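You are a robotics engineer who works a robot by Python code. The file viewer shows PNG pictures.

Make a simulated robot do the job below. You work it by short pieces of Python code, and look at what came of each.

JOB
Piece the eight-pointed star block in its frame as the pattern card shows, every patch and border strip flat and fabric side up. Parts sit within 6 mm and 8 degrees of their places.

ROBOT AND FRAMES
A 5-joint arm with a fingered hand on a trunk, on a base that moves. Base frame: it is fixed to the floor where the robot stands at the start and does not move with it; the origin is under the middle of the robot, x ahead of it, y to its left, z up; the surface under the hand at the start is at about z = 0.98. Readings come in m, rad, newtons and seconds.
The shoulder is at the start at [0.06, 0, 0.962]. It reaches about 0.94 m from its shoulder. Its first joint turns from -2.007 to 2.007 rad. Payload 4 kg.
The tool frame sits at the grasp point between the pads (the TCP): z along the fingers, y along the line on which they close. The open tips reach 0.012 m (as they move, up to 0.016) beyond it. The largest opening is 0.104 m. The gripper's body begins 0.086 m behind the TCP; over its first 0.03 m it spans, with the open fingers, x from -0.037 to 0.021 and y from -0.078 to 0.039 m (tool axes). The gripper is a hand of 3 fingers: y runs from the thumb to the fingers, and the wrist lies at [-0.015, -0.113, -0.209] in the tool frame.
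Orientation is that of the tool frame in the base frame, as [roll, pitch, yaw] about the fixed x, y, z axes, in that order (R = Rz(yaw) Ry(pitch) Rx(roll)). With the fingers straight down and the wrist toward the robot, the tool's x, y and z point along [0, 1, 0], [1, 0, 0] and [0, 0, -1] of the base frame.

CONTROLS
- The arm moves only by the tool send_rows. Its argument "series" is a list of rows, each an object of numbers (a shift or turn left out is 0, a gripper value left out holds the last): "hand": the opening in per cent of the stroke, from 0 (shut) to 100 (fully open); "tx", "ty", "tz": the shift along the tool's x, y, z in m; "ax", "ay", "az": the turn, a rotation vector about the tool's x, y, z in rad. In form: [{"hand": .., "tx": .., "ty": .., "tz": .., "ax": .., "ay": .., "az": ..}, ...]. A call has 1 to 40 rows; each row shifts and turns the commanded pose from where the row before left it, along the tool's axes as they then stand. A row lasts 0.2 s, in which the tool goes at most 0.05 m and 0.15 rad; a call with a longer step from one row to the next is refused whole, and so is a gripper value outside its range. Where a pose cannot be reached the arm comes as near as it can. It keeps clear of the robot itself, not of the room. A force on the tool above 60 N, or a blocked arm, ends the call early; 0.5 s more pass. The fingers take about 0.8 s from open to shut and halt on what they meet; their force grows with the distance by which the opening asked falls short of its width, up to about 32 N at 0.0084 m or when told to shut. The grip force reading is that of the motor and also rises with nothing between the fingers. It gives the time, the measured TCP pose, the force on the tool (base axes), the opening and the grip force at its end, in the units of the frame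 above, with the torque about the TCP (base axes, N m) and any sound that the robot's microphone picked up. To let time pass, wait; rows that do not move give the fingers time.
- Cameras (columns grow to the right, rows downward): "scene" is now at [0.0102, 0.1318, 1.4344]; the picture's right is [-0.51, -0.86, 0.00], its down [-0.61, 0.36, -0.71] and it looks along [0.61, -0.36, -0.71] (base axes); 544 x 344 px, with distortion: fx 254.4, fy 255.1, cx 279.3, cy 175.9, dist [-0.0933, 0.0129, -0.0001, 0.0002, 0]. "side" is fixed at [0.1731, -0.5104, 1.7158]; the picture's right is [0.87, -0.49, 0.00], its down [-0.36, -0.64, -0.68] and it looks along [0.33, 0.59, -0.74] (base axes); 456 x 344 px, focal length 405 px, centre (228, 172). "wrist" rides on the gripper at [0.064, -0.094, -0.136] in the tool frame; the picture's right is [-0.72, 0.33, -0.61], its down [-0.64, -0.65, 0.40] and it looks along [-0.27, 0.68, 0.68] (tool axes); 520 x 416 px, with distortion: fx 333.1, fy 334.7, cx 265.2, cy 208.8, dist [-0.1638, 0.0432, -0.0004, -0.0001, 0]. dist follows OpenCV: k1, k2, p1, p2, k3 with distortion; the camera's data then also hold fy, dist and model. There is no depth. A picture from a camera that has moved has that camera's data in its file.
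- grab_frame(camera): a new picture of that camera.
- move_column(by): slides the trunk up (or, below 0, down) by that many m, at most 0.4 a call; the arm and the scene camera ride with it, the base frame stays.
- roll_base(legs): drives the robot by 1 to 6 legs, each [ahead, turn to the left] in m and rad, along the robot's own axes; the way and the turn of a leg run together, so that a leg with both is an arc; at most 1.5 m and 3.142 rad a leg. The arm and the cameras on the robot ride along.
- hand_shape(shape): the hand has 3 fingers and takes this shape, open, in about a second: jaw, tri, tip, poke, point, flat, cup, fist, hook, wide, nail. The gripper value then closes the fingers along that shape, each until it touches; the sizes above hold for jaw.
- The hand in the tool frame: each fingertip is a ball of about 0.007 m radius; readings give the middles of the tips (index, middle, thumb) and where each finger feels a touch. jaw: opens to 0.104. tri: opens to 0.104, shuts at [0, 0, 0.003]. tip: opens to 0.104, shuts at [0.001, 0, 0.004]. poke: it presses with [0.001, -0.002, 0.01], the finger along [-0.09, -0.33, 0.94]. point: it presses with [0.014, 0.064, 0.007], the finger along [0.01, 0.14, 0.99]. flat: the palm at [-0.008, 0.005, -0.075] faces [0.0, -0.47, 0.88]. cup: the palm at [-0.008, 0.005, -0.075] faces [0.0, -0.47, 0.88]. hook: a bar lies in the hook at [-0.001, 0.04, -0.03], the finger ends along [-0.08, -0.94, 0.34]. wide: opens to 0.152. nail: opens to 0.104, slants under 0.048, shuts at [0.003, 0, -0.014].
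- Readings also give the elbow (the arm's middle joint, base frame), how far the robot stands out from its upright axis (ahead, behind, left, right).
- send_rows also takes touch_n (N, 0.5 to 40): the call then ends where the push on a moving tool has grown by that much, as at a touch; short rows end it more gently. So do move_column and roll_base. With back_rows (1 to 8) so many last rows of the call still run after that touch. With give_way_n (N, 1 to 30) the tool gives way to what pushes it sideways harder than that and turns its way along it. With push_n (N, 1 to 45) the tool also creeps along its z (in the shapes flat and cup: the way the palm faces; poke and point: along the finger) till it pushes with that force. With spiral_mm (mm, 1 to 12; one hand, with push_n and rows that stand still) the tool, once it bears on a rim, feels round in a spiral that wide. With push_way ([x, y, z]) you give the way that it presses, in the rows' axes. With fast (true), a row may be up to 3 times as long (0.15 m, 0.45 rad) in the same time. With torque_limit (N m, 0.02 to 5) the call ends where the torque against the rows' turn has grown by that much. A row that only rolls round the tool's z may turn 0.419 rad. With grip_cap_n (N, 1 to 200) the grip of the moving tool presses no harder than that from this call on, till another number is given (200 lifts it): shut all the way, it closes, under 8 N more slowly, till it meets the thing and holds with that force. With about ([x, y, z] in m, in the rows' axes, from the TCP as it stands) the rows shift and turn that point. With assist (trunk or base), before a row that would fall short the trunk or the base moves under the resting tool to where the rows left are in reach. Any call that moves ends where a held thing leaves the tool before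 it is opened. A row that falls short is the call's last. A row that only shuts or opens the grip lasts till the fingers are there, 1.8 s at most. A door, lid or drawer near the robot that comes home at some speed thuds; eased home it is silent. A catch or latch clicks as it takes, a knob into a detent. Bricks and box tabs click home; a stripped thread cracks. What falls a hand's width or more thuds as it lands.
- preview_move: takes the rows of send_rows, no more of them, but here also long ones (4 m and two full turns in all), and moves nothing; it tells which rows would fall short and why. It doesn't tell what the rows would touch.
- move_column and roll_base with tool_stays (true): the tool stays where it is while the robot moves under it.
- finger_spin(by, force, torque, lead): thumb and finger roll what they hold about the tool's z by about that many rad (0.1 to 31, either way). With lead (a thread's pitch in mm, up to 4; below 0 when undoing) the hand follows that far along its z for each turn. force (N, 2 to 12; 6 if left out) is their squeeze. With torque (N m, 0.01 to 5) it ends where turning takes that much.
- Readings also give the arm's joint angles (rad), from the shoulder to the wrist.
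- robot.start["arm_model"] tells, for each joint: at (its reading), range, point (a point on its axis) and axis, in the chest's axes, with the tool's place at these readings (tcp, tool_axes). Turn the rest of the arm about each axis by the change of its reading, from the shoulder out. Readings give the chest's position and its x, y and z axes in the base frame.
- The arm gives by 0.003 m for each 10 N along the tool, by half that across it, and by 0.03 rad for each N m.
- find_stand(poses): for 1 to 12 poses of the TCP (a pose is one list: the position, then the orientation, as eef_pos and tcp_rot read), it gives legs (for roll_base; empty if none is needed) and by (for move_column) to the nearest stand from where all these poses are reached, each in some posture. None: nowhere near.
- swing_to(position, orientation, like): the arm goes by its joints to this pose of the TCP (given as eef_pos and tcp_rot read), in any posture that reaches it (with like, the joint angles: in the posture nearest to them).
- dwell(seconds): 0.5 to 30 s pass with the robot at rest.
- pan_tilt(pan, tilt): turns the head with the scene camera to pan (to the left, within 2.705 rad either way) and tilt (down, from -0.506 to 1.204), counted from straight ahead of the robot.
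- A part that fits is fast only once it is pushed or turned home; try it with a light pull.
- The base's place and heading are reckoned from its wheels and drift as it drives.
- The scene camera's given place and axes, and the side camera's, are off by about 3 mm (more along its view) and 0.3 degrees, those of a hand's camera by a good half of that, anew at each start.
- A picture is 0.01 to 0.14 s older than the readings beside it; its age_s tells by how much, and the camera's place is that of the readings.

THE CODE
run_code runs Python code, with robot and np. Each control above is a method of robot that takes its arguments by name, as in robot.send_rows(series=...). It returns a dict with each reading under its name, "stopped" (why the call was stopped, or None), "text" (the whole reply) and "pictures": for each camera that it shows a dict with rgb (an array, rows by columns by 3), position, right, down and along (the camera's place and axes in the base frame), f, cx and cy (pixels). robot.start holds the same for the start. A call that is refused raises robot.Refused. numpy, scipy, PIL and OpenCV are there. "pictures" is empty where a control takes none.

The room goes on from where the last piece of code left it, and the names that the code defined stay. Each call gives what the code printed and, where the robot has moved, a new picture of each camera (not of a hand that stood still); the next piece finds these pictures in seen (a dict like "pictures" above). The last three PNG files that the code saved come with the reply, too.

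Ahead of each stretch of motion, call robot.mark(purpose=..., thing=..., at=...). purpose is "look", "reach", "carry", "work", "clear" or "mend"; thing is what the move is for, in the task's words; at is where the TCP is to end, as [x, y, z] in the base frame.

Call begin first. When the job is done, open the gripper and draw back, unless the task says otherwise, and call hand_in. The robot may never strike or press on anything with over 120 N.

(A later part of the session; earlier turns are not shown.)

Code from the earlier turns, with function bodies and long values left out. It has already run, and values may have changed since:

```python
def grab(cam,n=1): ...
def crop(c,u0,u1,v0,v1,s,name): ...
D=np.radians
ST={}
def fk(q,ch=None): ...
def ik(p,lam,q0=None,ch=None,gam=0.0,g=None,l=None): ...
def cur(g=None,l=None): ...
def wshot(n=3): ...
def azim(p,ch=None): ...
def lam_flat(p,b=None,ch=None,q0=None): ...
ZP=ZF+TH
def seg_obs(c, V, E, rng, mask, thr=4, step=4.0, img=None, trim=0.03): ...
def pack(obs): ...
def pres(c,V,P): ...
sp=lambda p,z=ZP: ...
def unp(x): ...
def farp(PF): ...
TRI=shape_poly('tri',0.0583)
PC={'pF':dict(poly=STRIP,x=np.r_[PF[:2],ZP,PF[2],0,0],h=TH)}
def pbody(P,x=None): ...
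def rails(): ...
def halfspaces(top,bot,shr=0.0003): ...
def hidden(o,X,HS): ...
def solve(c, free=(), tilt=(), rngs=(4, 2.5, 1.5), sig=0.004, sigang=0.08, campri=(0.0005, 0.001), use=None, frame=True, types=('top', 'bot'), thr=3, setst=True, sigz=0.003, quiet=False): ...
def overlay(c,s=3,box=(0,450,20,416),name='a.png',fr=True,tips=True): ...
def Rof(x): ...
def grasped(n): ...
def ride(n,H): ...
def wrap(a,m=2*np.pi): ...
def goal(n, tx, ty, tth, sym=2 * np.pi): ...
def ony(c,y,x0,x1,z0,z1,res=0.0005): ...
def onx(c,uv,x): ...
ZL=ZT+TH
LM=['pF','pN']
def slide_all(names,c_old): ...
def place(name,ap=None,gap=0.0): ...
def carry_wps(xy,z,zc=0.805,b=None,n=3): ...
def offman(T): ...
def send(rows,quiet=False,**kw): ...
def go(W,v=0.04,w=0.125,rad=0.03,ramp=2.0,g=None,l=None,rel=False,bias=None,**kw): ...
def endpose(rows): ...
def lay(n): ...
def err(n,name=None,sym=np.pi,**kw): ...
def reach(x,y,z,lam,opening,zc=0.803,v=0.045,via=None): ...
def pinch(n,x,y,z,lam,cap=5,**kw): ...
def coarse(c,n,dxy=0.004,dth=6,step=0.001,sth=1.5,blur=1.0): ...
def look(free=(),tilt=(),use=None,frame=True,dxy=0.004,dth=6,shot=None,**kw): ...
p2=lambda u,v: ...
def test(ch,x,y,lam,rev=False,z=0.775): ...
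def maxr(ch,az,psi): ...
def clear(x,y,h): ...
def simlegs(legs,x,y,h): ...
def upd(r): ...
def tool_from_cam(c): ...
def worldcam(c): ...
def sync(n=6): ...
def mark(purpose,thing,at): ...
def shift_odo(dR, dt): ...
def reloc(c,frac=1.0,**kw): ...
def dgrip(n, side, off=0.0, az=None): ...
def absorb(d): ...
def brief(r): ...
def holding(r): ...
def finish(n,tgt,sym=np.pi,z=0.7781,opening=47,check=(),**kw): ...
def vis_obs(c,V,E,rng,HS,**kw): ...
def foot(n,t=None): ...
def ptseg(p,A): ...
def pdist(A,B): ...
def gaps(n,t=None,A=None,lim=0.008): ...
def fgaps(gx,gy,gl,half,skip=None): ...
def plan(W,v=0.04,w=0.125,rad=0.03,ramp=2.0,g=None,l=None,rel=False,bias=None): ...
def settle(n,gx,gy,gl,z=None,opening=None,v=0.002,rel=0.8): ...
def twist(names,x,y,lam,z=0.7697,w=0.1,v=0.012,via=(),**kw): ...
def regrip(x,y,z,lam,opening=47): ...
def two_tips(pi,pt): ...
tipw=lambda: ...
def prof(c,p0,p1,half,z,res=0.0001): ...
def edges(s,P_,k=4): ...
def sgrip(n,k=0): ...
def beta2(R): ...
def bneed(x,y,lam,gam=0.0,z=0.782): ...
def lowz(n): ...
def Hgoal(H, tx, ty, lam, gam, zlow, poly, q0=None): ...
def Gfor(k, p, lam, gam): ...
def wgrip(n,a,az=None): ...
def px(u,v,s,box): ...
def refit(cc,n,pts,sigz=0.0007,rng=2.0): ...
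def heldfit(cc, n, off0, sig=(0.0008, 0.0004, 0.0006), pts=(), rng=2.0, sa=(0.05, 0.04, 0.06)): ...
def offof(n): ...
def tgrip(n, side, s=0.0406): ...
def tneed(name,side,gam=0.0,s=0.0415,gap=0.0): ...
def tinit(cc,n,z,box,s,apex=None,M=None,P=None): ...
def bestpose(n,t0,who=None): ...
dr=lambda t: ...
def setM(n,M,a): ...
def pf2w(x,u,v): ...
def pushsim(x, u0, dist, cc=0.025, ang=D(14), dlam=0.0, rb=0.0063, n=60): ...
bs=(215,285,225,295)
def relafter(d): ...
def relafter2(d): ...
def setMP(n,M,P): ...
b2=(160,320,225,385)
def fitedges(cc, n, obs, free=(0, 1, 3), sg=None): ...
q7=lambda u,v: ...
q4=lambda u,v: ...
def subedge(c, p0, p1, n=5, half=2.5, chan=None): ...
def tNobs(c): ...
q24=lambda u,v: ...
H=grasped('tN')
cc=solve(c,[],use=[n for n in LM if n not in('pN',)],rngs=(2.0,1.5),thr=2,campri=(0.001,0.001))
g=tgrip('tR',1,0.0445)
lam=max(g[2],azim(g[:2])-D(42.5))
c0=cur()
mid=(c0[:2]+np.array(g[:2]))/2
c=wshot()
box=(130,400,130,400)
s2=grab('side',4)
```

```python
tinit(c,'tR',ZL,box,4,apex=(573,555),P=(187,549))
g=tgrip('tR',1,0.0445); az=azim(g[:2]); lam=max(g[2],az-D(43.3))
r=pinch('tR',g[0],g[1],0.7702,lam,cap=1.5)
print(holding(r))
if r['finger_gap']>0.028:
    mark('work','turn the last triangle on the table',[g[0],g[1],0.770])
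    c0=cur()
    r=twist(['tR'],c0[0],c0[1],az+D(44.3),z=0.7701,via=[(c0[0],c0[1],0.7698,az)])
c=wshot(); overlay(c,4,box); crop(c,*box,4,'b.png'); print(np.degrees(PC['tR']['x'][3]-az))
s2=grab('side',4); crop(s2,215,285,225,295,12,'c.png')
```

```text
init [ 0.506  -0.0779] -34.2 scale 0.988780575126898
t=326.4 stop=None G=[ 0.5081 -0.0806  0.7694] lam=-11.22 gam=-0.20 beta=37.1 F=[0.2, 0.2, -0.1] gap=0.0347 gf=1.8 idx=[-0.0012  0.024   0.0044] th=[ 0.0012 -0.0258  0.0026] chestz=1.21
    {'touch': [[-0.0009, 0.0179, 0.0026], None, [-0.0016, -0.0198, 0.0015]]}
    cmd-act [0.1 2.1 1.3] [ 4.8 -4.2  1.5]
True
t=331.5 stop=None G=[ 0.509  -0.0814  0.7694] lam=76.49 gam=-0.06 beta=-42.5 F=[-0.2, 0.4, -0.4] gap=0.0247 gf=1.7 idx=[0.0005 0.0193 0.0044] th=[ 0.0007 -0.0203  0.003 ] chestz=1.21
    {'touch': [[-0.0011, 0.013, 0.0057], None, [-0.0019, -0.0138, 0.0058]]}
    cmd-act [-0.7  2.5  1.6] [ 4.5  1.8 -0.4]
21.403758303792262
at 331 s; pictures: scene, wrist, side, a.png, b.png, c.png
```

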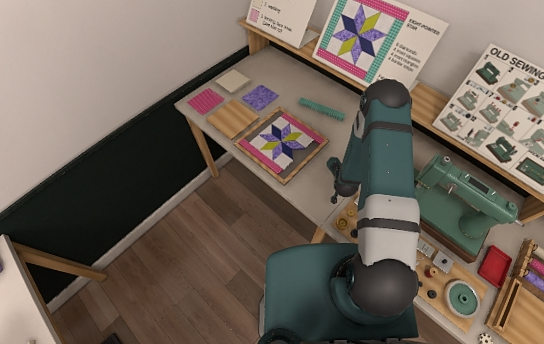

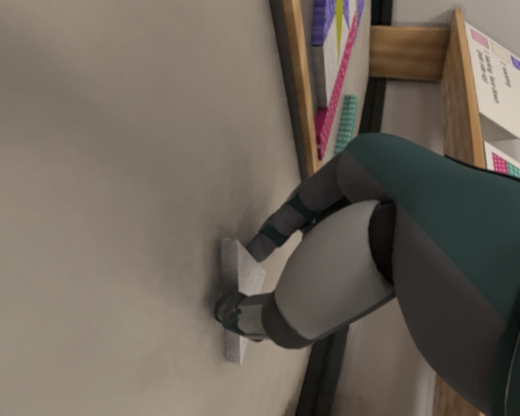

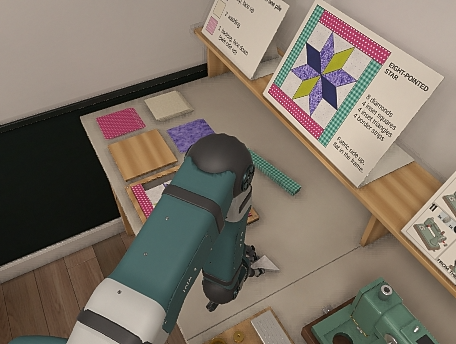

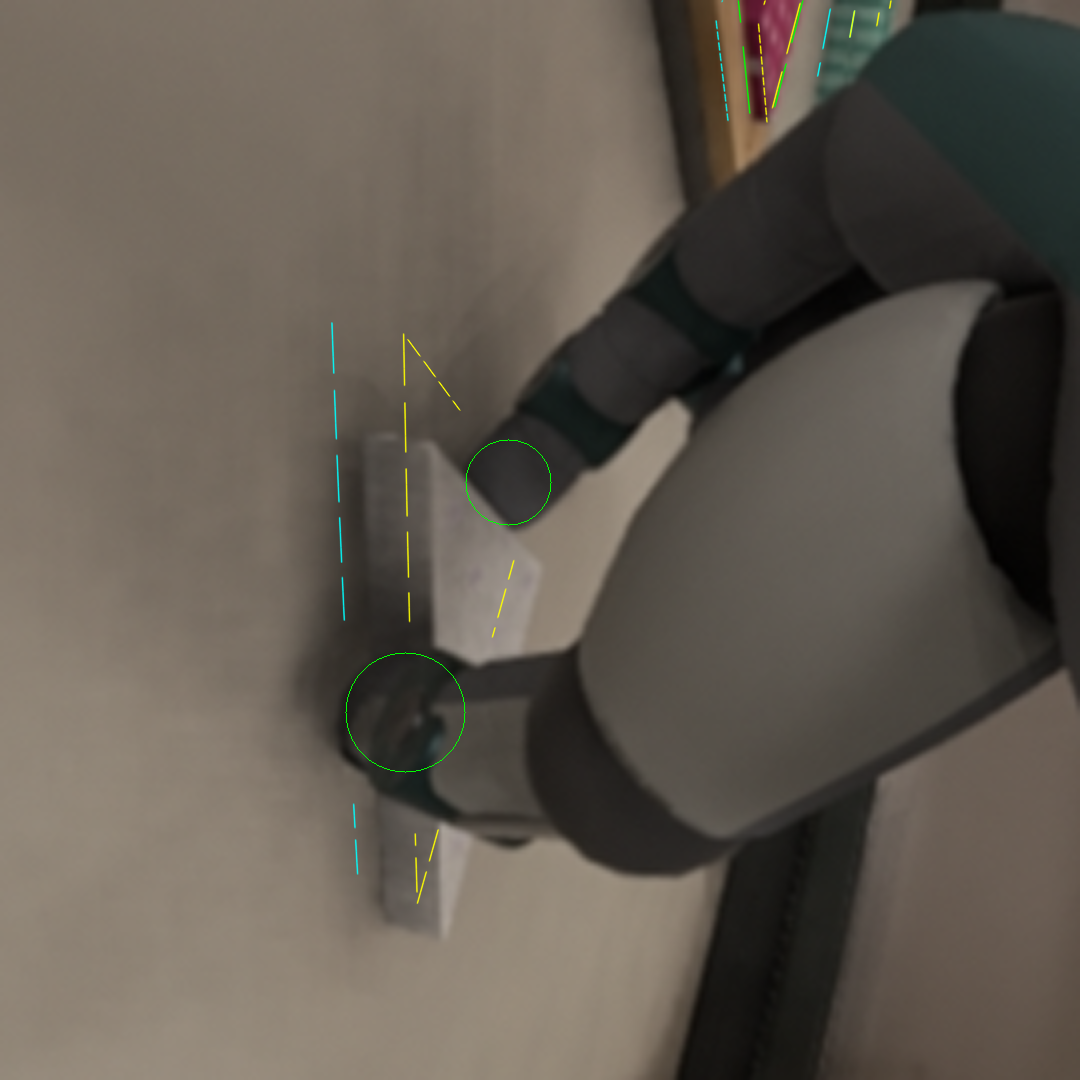

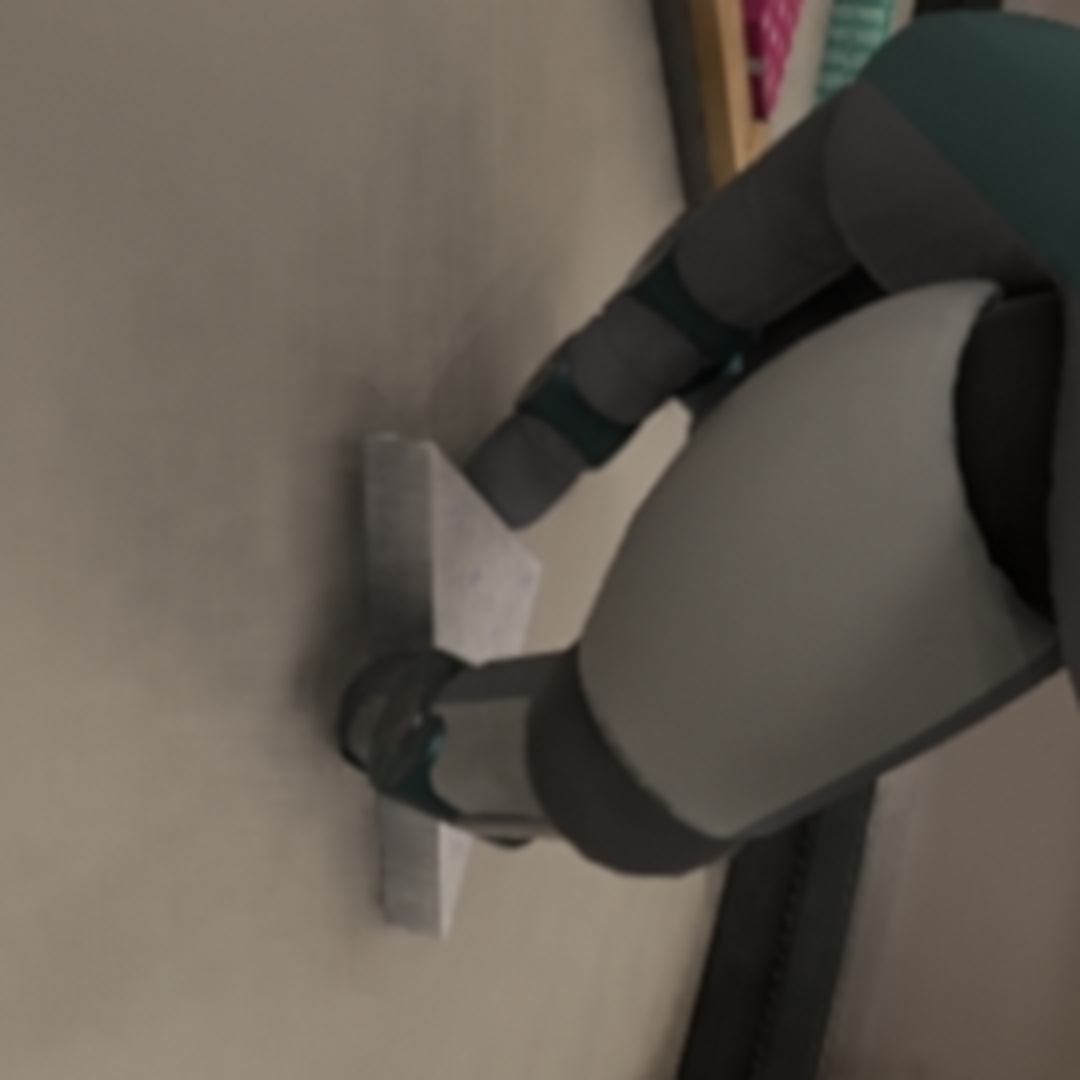

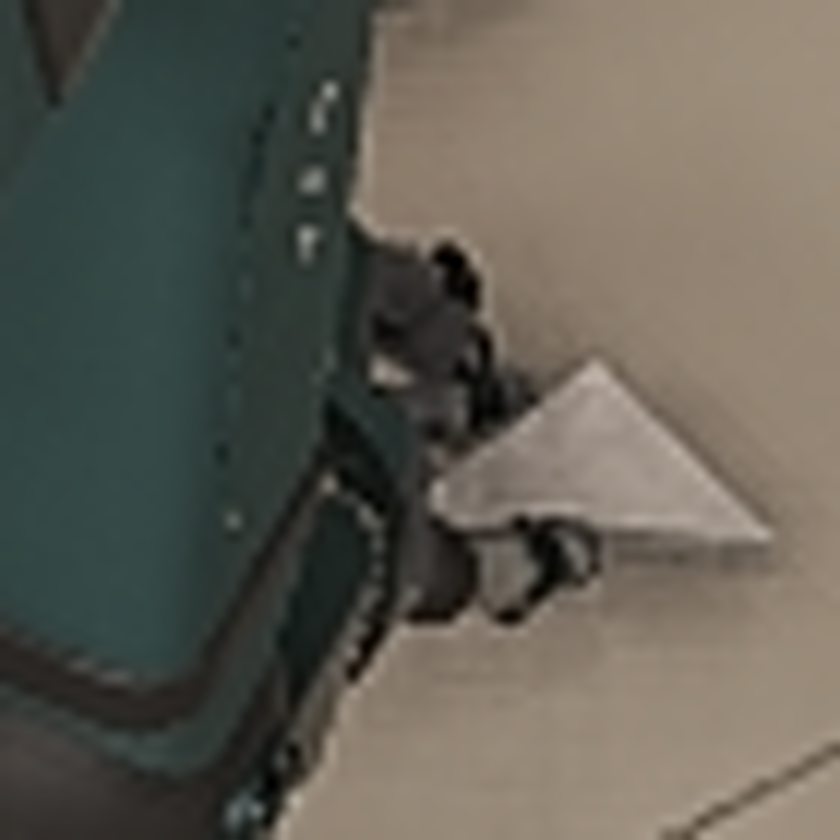

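```python
tinit(c,'tR',ZL,box,4,apex=(541,566),P=(430,440),M=(445,940))
xw=PC['tR']['x'].copy()
tinit(s2,'tR',ZL,bs,12,apex=(597,357),M=(778,537),P=(425,490))
PC['tR']['x']=xw
g=tgrip('tR',-1,0.0445); print(np.round(g[:2],4),np.degrees(g[2]),np.degrees(g[2]-azim(g[:2])))
mark('reach','last white triangle',[g[0],g[1],0.770])
c0=cur()
rows=[{'hand':48}]+plan([(c0[0],c0[1],0.785,c0[3]),(g[0],g[1],0.785,g[2]),(g[0],g[1],0.781,g[2])],v=0.03,rad=0.006)['rows']
r=send(rows)
c=wshot(); overlay(c,4,box); crop(c,*box,4,'b.png')
```

```text
init [ 0.5227 -0.0865] 55.3 scale 0.9850905109152455
init [ 0.5213 -0.0832] 53.9 scale 0.9359110625378523
[ 0.5247 -0.0839] 32.83276752833112 2.055750656912795
t=335.2 stop=None G=[ 0.525  -0.0844  0.7794] lam=32.92 gam=-0.03 beta=-2.7 F=[0.3, 0.3, 0.1] gap=0.0495 gf=0.0 idx=[0.0002 0.0322 0.0038] th=[-0.0001 -0.0331  0.0034] chestz=1.21
    cmd-act [-0.2  1.7  2. ] [ 2.3  0.8 -1.5]
at 335 s; pictures: scene, wrist, side, a.png, b.png
```

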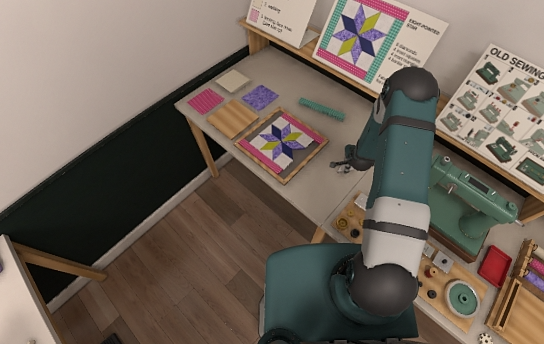

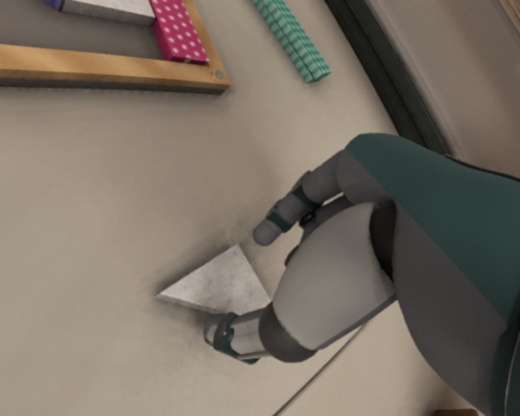

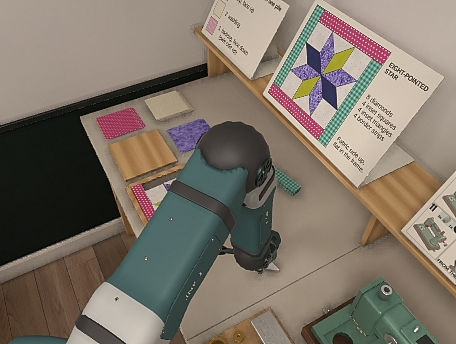

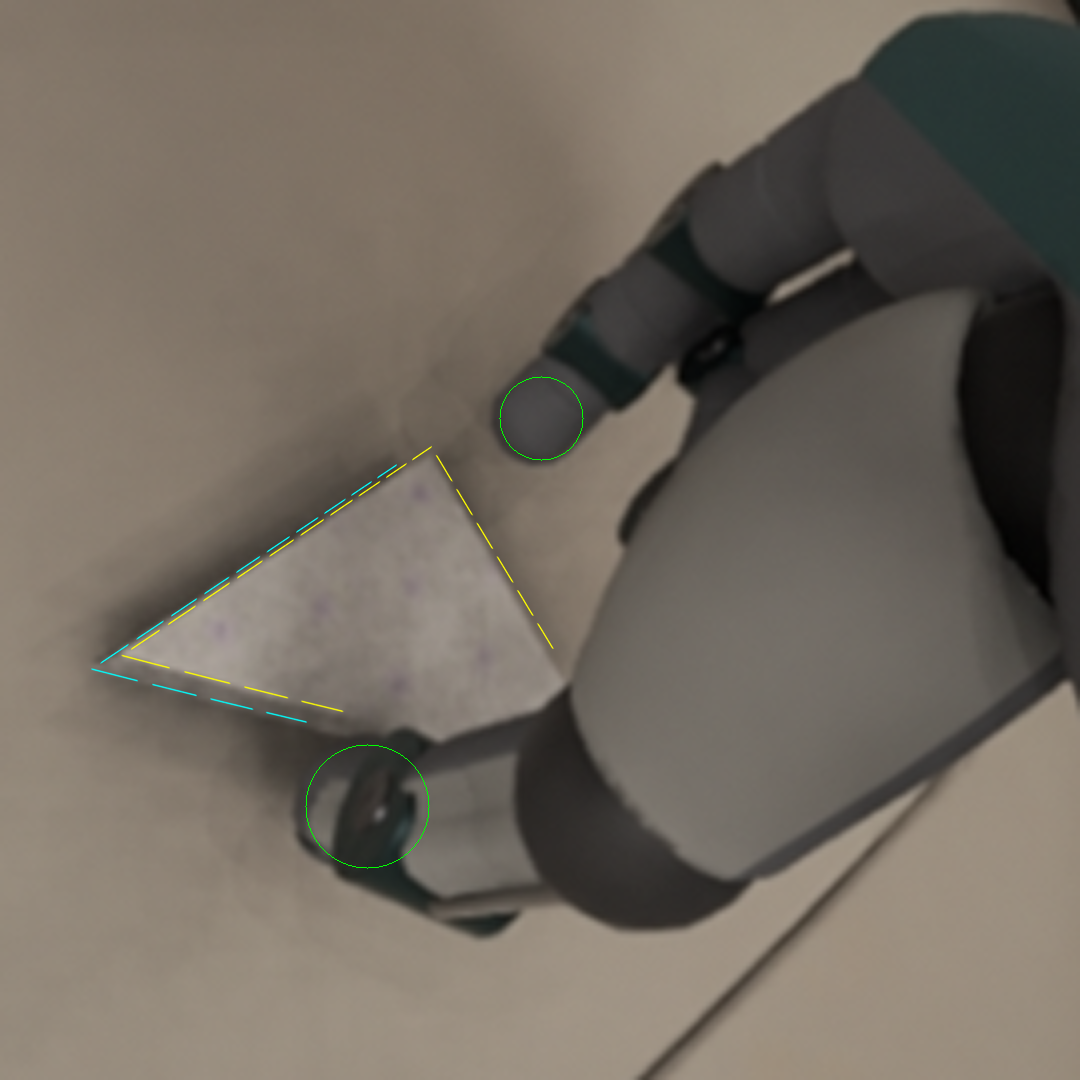

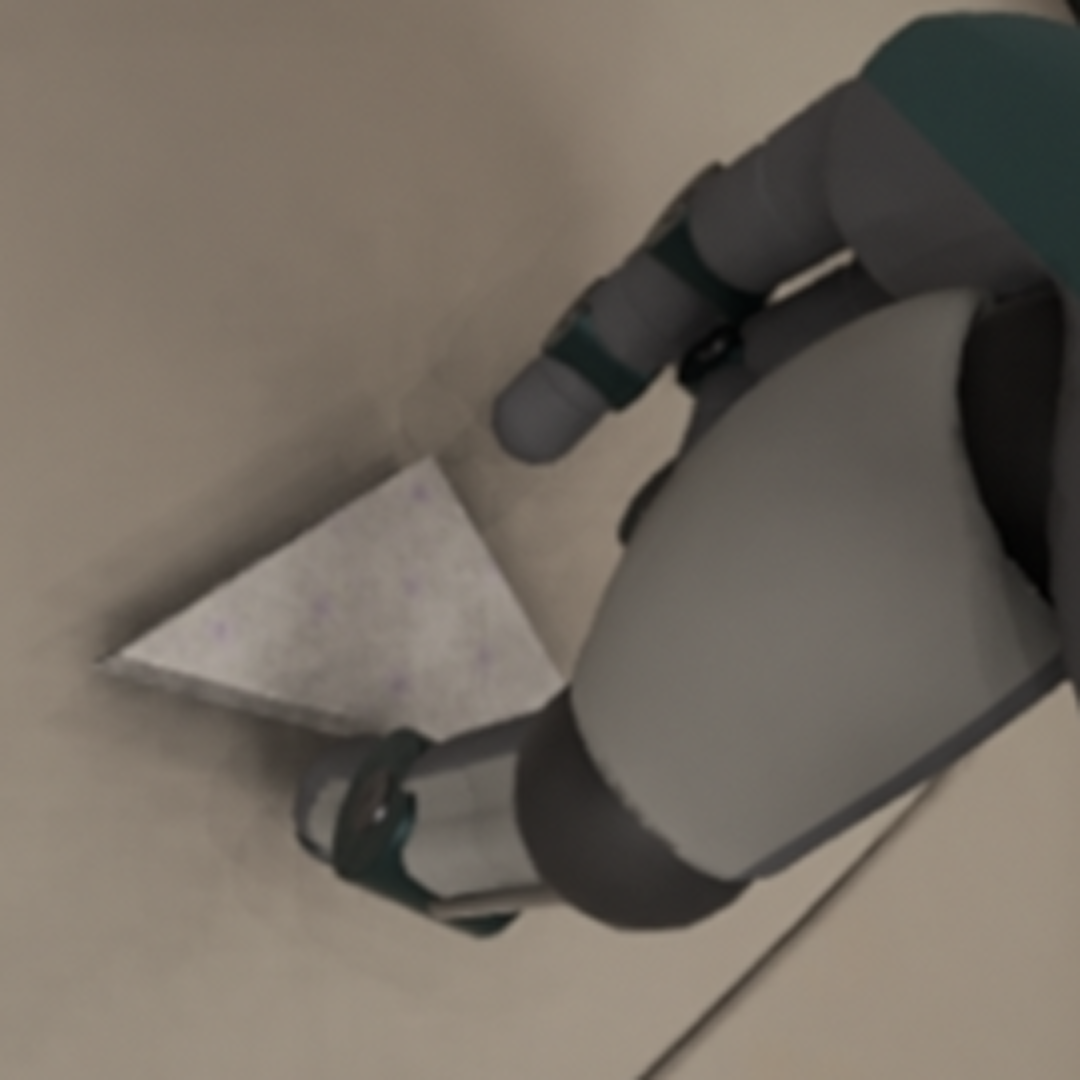

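```python
tinit(c,'tR',ZL,box,4,apex=(432,453),P=(117,657))
cc=solve(c,['tR'],use=['pF','sFR'],rngs=(1.5,1.2),thr=2)
g=tgrip('tR',-1,0.0445); print(np.round(g[:2],4),np.degrees(g[2]))
gN,bN=tneed('tR',-1,D(9)); print(bN)
r=pinch('tR',g[0],g[1],0.7698,g[2],cap=1.5)
print(holding(r))
if r['finger_gap']>0.028:
    c0=cur(); mark('work','turn the last triangle on the table',[c0[0],c0[1],0.770])
    r=twist(['tR'],c0[0],c0[1],lam_flat(c0[:2],bN-3.6),z=0.7698)
    r=send([{'hand':0}],grip_cap_n=5)
c=wshot(); overlay(c,4,box); crop(c,*box,4,'b.png')
```

```text
init [ 0.5219 -0.0872] 54.4 scale 1.0025166514122144
cam corr [-0.3 -0.6  0.5 -0.9  0.1 -0.2] frame pts 35
tR [ 0.522  -0.0881  0.769 ] [53.58  0.    0.  ] n 69 res 0.28 in tool [-0.6 -4.4 13.9]
[ 0.5241 -0.0855] 31.081318564151303
-14.283686608833339
t=337.3 stop=None G=[ 0.5246 -0.0845  0.7694] lam=31.09 gam=-0.24 beta=-1.5 F=[0.0, 0.3, 0.9] gap=0.0324 gf=1.5 idx=[-0.0004  0.0216  0.0041] th=[-0.0006 -0.0274  0.0026] chestz=1.21
    {'touch': [[0.0032, 0.0183, 0.0047], None, [0.0035, -0.0211, 0.0031]]}
    cmd-act [-0.4  0.8  1.3] [ 4.7 -2.6 -0.7]
True
t=339.1 stop=None G=[ 0.526  -0.0843  0.7696] lam=53.40 gam=0.29 beta=-18.2 F=[0.7, -0.1, 0.3] gap=0.0324 gf=1.5 idx=[-0.001   0.0206  0.0039] th=[ 0.0004 -0.026   0.0024] chestz=1.21
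    {'touch': [[0.0023, 0.0164, 0.0027], None, [0.0027, -0.0196, 0.0024]]}
    cmd-act [-1.5  0.7  1.1] [ 1.1  5.5 -1. ]
t=339.7 stop=None G=[ 0.5258 -0.0843  0.7696] lam=53.38 gam=0.24 beta=-18.1 F=[0.4, 0.1, 0.8] gap=0.0309 gf=3.2 idx=[0.0005 0.019  0.0042] th=[-0.0003 -0.0252  0.0025] chestz=1.21
    {'mean force': [0.01, 0.31, 0.05], 'touch': [[0.0016, 0.0156, 0.0035], None, [0.0031, -0.0208, 0.0039]]}
    cmd-act [-1.3  0.8  1.1] [ 1.   4.  -0.6]
at 340 s; pictures: scene, wrist, side, a.png, b.png
```

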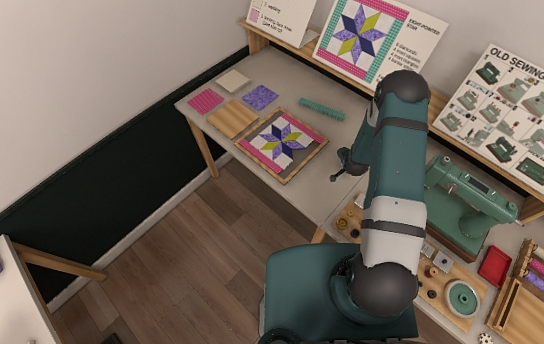

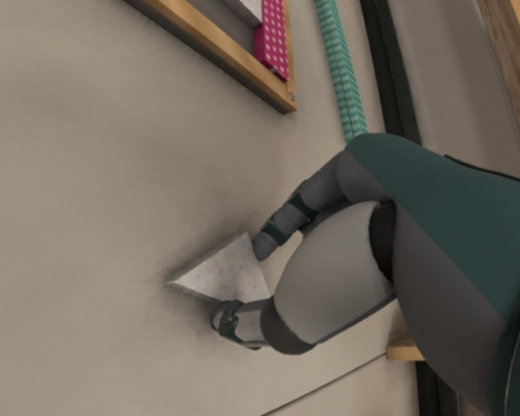

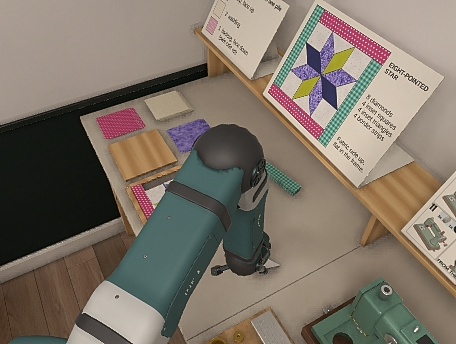

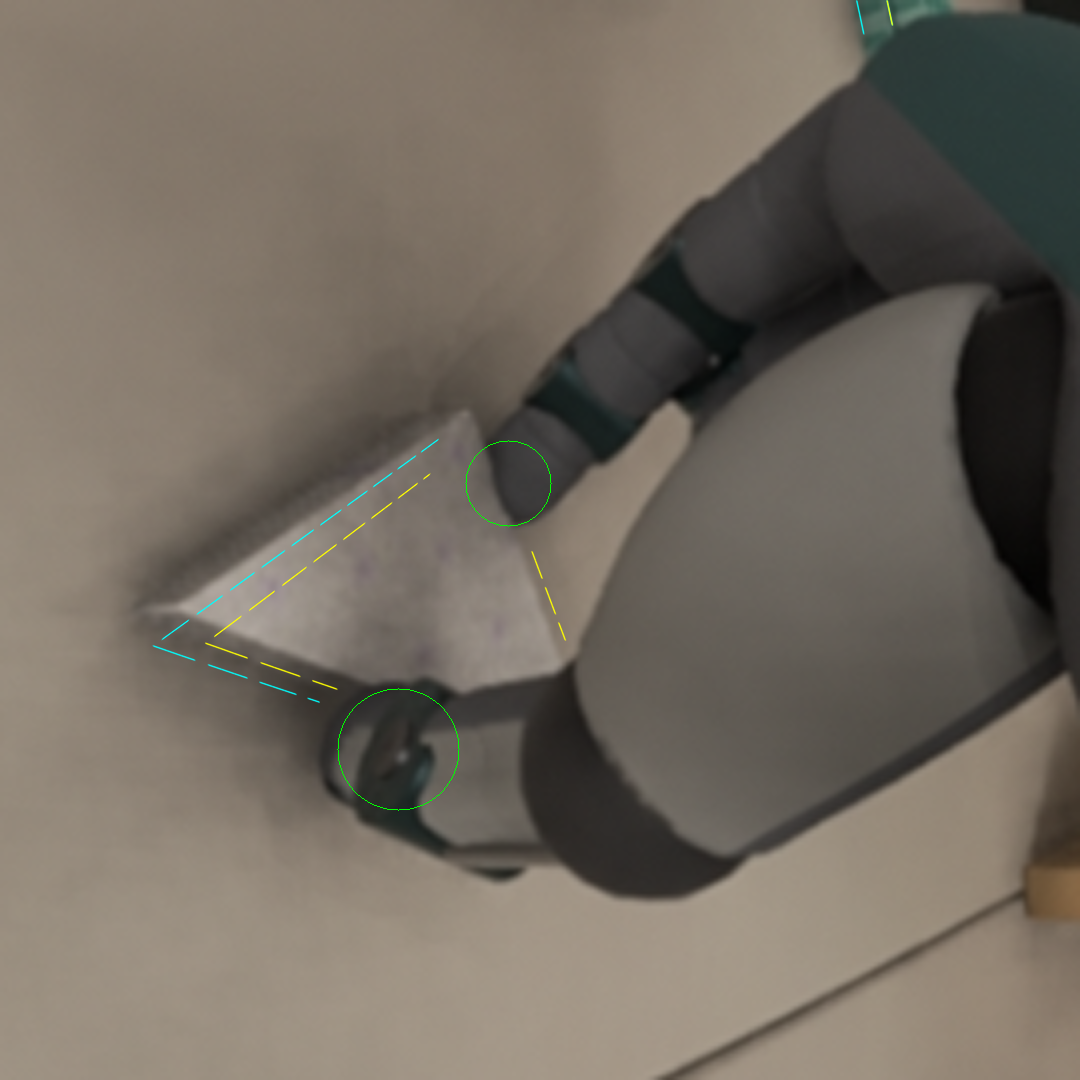

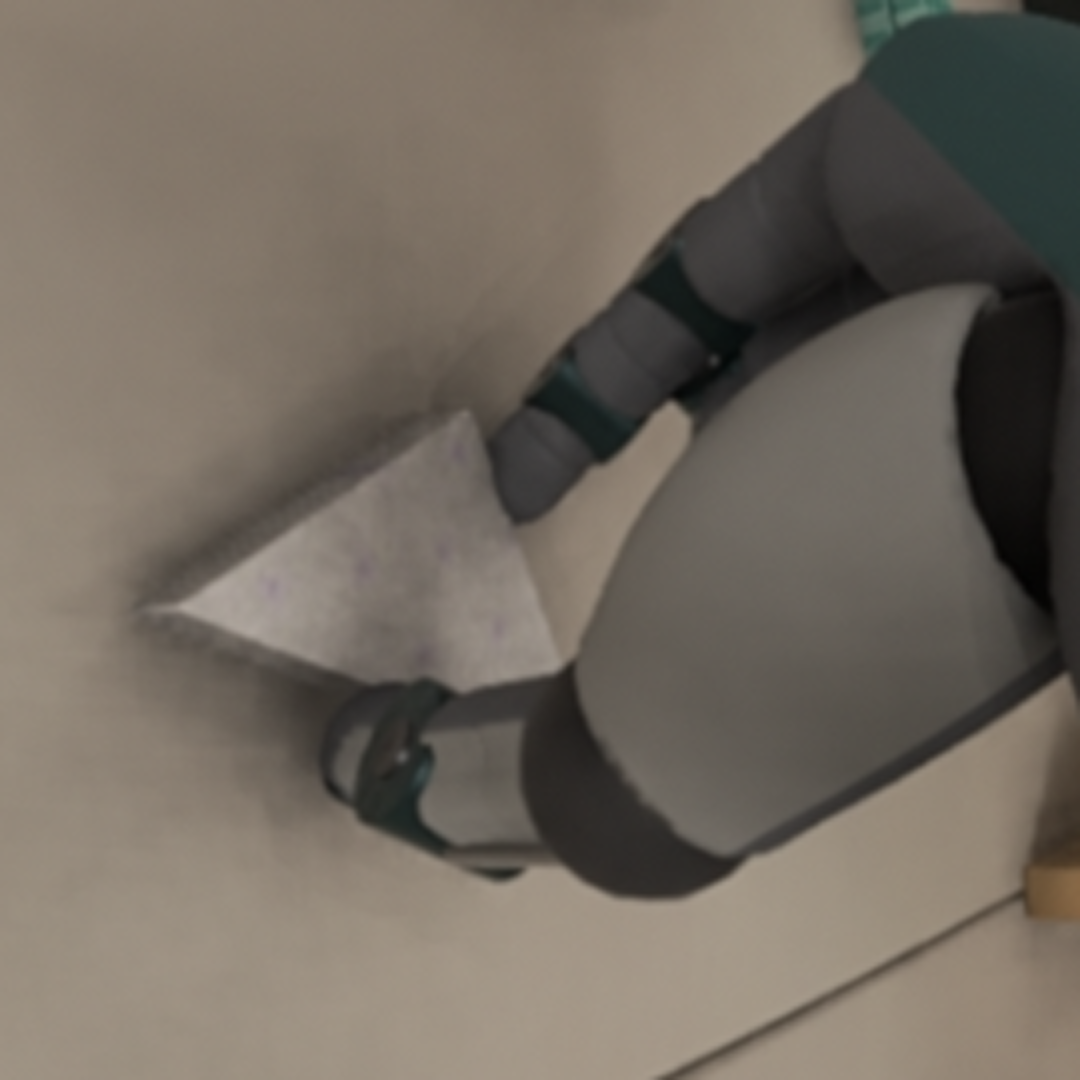

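```python
tinit(c,'tR',ZL,box,4,apex=(469,409),P=(177,607))
def tRobs(c):
    q=lambda u,v:px(u,v,4,box)
    obs=[(0,1,u) for u in subedge(c,q(215,580),q(430,432),5,1.2)]+[(0,2,u) for u in subedge(c,q(520,540),q(555,645),3,1.5)]+[(0,2,u) for u in subedge(c,q(476,428),q(478,432),1,1.5)]
    obs+=[(1,2,u) for u in subedge(c,q(215,624),q(330,668),3,1.5)]+[(1,4,q(150,609))]+[(4,None,q(133,611))]
    return obs
fitedges(c,'tR',tRobs(c),free=range(6),sg=[0.003,0.003,0.0008,0.05,0.05,0.05]); print((offof('tR')*1000).round(1))
overlay(c,4,box)
H=grasped('tR')
tg=place('tR'); print(tg)
t=bestpose('tR',(tg[0],tg[1],tg[2])); print(gaps('tR',tg))
g=goal('tR',tg[0],tg[1]-0.003,tg[2]); print(g,np.degrees(g[2]))
mark('carry','last white triangle to the right notch',[g[0],g[1],0.783])
W=carry_wps(g[:2],0.795,zc=0.800,n=3)
W[-1]=(g[0],g[1],0.795,g[2],None,D(6))
r=go(W,v=0.04,rad=0.012)
ride('tR',H)
c=wshot(); cc=solve(c,[],use=LM,rngs=(2.5,1.5),thr=2,campri=(0.001,0.001)); ride('tR',H)
box=(100,400,130,400); overlay(cc,4,box,name='b.png'); crop(c,*box,4,'c.png')
```

```text
init [ 0.5209 -0.0858] 74.9 scale 0.9914509726288502
tR [ 0.5219 -0.0854  0.768 ] [75.36  0.76  0.49] res [ 0.7  0.5  0.2  0.1  0.2  0.1 -0.2  0.1 -0.1  0.5  0.7  0.7  0.2 -1.6
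  0.1] sd [ 0.7  0.2  0.7  4.4 10.3  7.4]
[ 2.5 -3.2 -1.6]
(np.float64(0.4378938981156558), np.float64(0.10951736287920455), np.float64(1.568404876517576))
code159:5: RuntimeWarning: divide by zero encountered in log
  v=np.array([pdist(A,foot(m_))*1000 for m_ in LM if m_!=n and m_ in gp]); return np.log(np.exp(-v/0.25).sum())*0.25
scipy/optimize/_optimize.py:869: RuntimeWarning: invalid value encountered in subtract
  np.max(np.abs(fsim[0] - fsim[1:])) <= fatol):
{'D8': -0.9, 'sNR': 0.2, 'D1': -0.6, 'sFR': 0.5}
(np.float64(0.4414192754503184), np.float64(0.10852295811170422), np.float64(1.1848383770701214)) 67.88623841124797
t=342.5 stop=None G=[0.4427 0.1088 0.794 ] lam=67.91 gam=5.89 beta=-14.4 F=[0.1, 0.6, -0.6] gap=0.0304 gf=2.9 idx=[0.0005 0.019  0.0042] th=[-0.0003 -0.0252  0.0025] chestz=1.21
    {'touch': [[0.002, 0.015, 0.003], None, [0.0023, -0.0187, 0.0019]]}
    cmd-act [-1.1  1.   1.4] [ 2.3  0.5 -0.3]
cam corr [-0.1 -0.8  0.1 -0.3  0.3 -1. ] frame pts 154
at 342 s; pictures: scene, wrist, side, a.png, b.png, c.png
```

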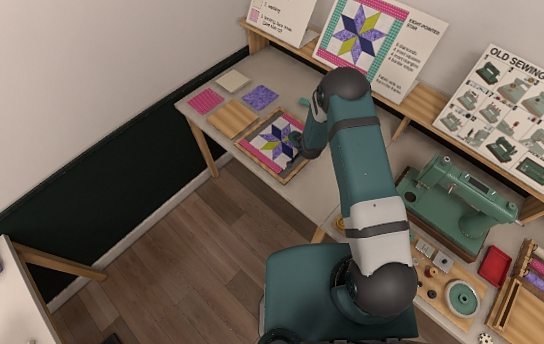

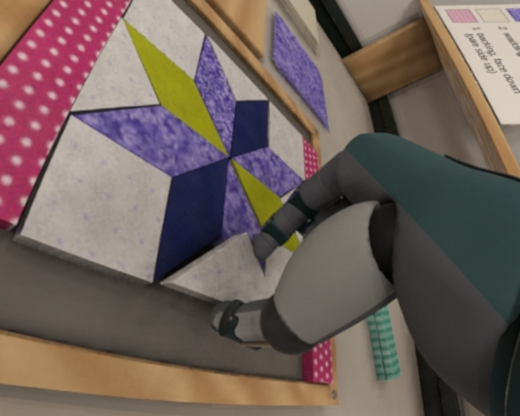

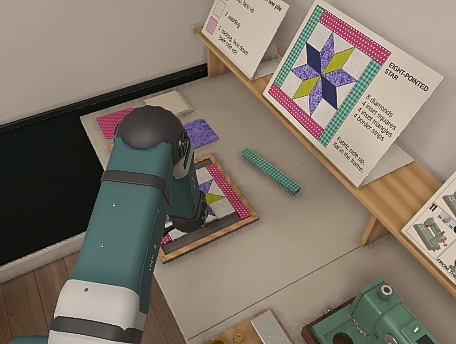

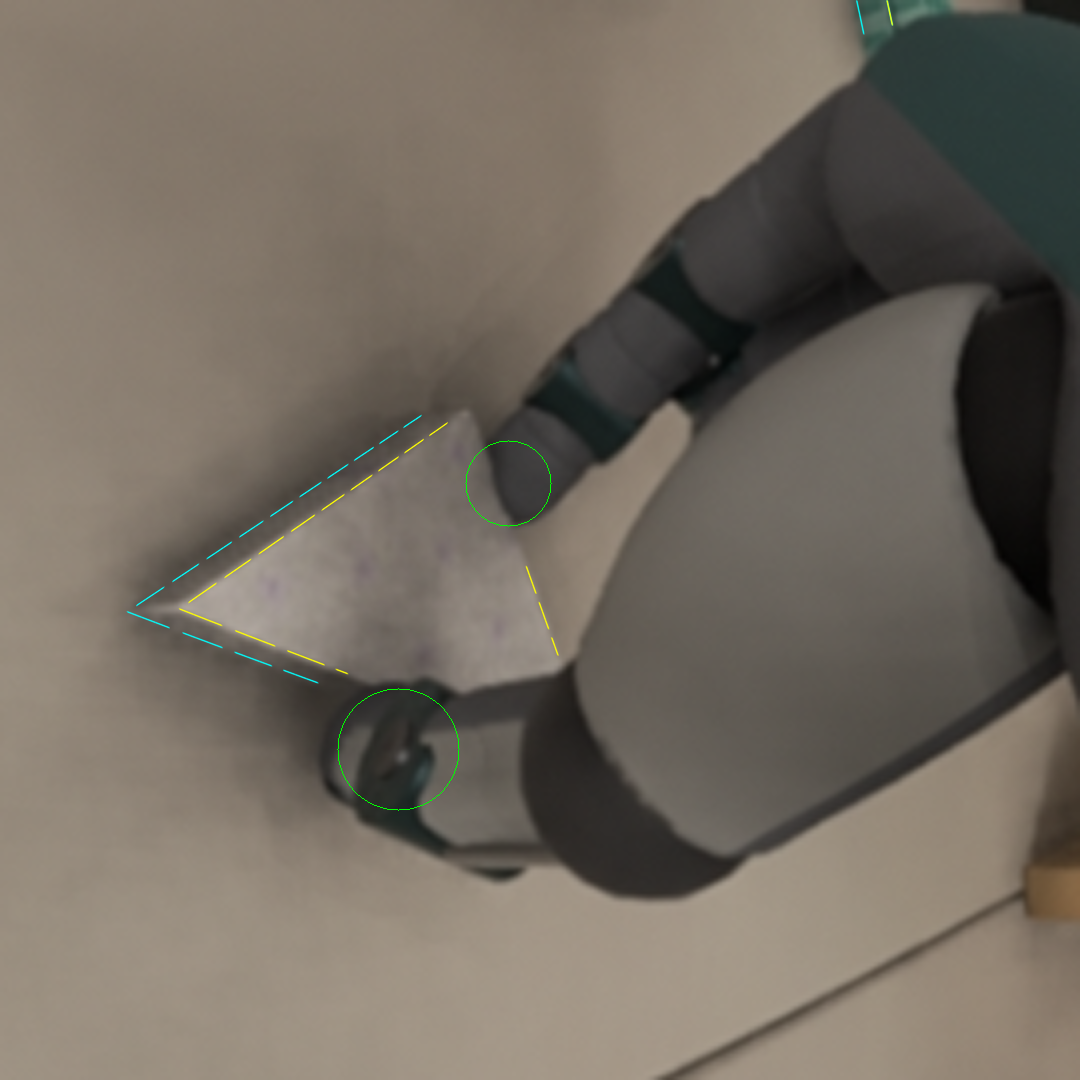

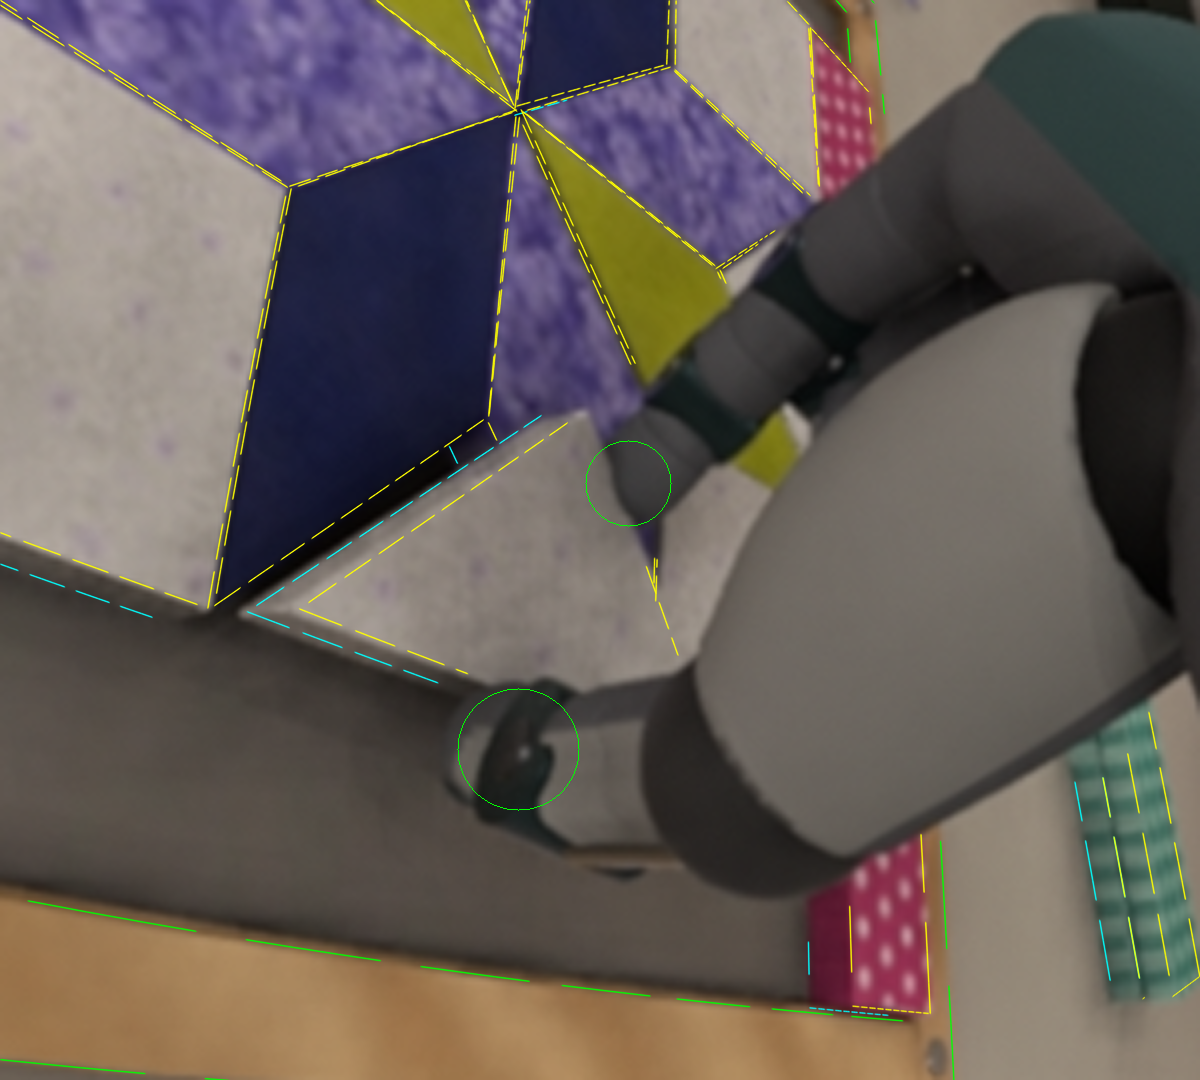

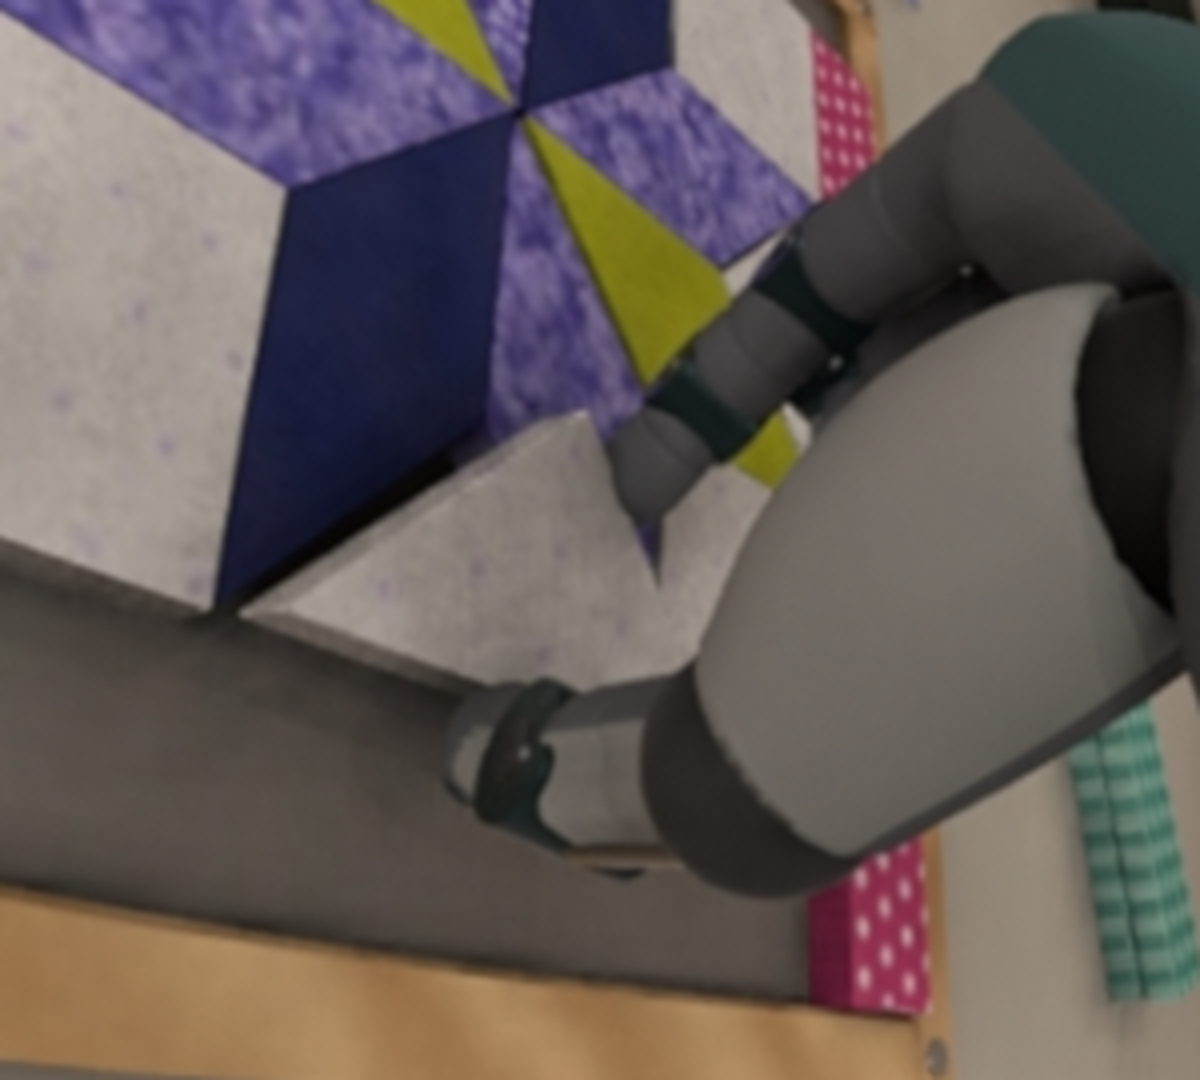

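```python
q=lambda u,v:px(u,v,4,box)
obs=[(3,4,u) for u in subedge(c,q(280,589),q(450,480),5,1.5)]+[(0,2,u) for u in subedge(c,q(592,425),q(602,447),2,1.5)]+[(0,2,u) for u in subedge(c,q(638,530),q(650,558),2,1.5)]
obs+=[(1,2,u) for u in subedge(c,q(330,628),q(450,675),3,1.5)]+[(4,5,u) for u in subedge(c,q(300,637),q(430,687),3,1.5)]+[(4,None,q(236,613)),(1,None,q(287,611)),(0,None,q(584,409))]
fitedges(cc,'tR',obs,free=range(6),sg=[0.001,0.001,0.0007,0.05,0.07,0.07]); print((offof('tR')*1000).round(1))
print(np.vstack(pbody(PC['tR']))[3:].round(4).tolist(), tipw().round(4))
overlay(cc,4,box)
H=grasped('tR')
for gam in(7,8,9):
    lam=cur()[3]+wrap(D(90)-PC['tR']['x'][3])
    g,bot=Hgoal(H,0.4379,0.1047,lam,D(gam),0.7695,TRI); qq,e=ik(g,lam,ST['q'],gam=D(gam)); t,R=fk(qq)
    print(gam,g.round(4),np.degrees(lam).round(1),bot.round(4).tolist(),(t+ST['tips'][[0,2]]@R.T).round(4).tolist(),gaps('tR',A=bot[:,:2]))
```

```text
tR [0.4378 0.1054 0.7932] [89.69  6.34 -0.31] res [ 0.5  0.4  0.4  0.1 -0.   0.1 -0.2 -0.3 -0.6  0.1  0.1 -0.   0.2  0.4
  0.3 -0.2  0.4 -0.6 -0.4  0.6 -0.4] sd [0.4 0.2 0.4 2.8 6.7 6.2]
[ 3.5 -4.3 -0.4]
[[0.438, 0.1337, 0.7873], [0.3966, 0.0929, 0.7826], [0.479, 0.0925, 0.783]] [[0.4498 0.126  0.7948]
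 [0.435  0.1023 0.8496]
 [0.4334 0.085  0.7921]]
7 [0.4425 0.1062 0.7821] 68.2 [[0.4379, 0.132, 0.7756], [0.3967, 0.0911, 0.7695], [0.4791, 0.091, 0.7714]] [[0.4495, 0.1242, 0.7832], [0.4334, 0.0832, 0.7796]] {'D8': 2.5, 'sNR': 2.7, 'D1': 2.7, 'sFR': 3.8}
8 [0.4424 0.106  0.7828] 68.2 [[0.4378, 0.1319, 0.7766], [0.3967, 0.0912, 0.7695], [0.4791, 0.091, 0.7722]] [[0.4494, 0.1241, 0.7842], [0.4334, 0.0831, 0.7799]] {'D8': 2.5, 'sNR': 2.6, 'D1': 2.7, 'sFR': 3.8}
9 [0.4423 0.1059 0.7835] 68.2 [[0.4378, 0.1319, 0.7776], [0.3968, 0.0913, 0.7695], [0.4791, 0.091, 0.7731]] [[0.4493, 0.1239, 0.7852], [0.4333, 0.083, 0.7801]] {'D8': 2.4, 'sNR': 2.6, 'D1': 2.7, 'sFR': 3.8}
at 342 s; pictures: a.png
```

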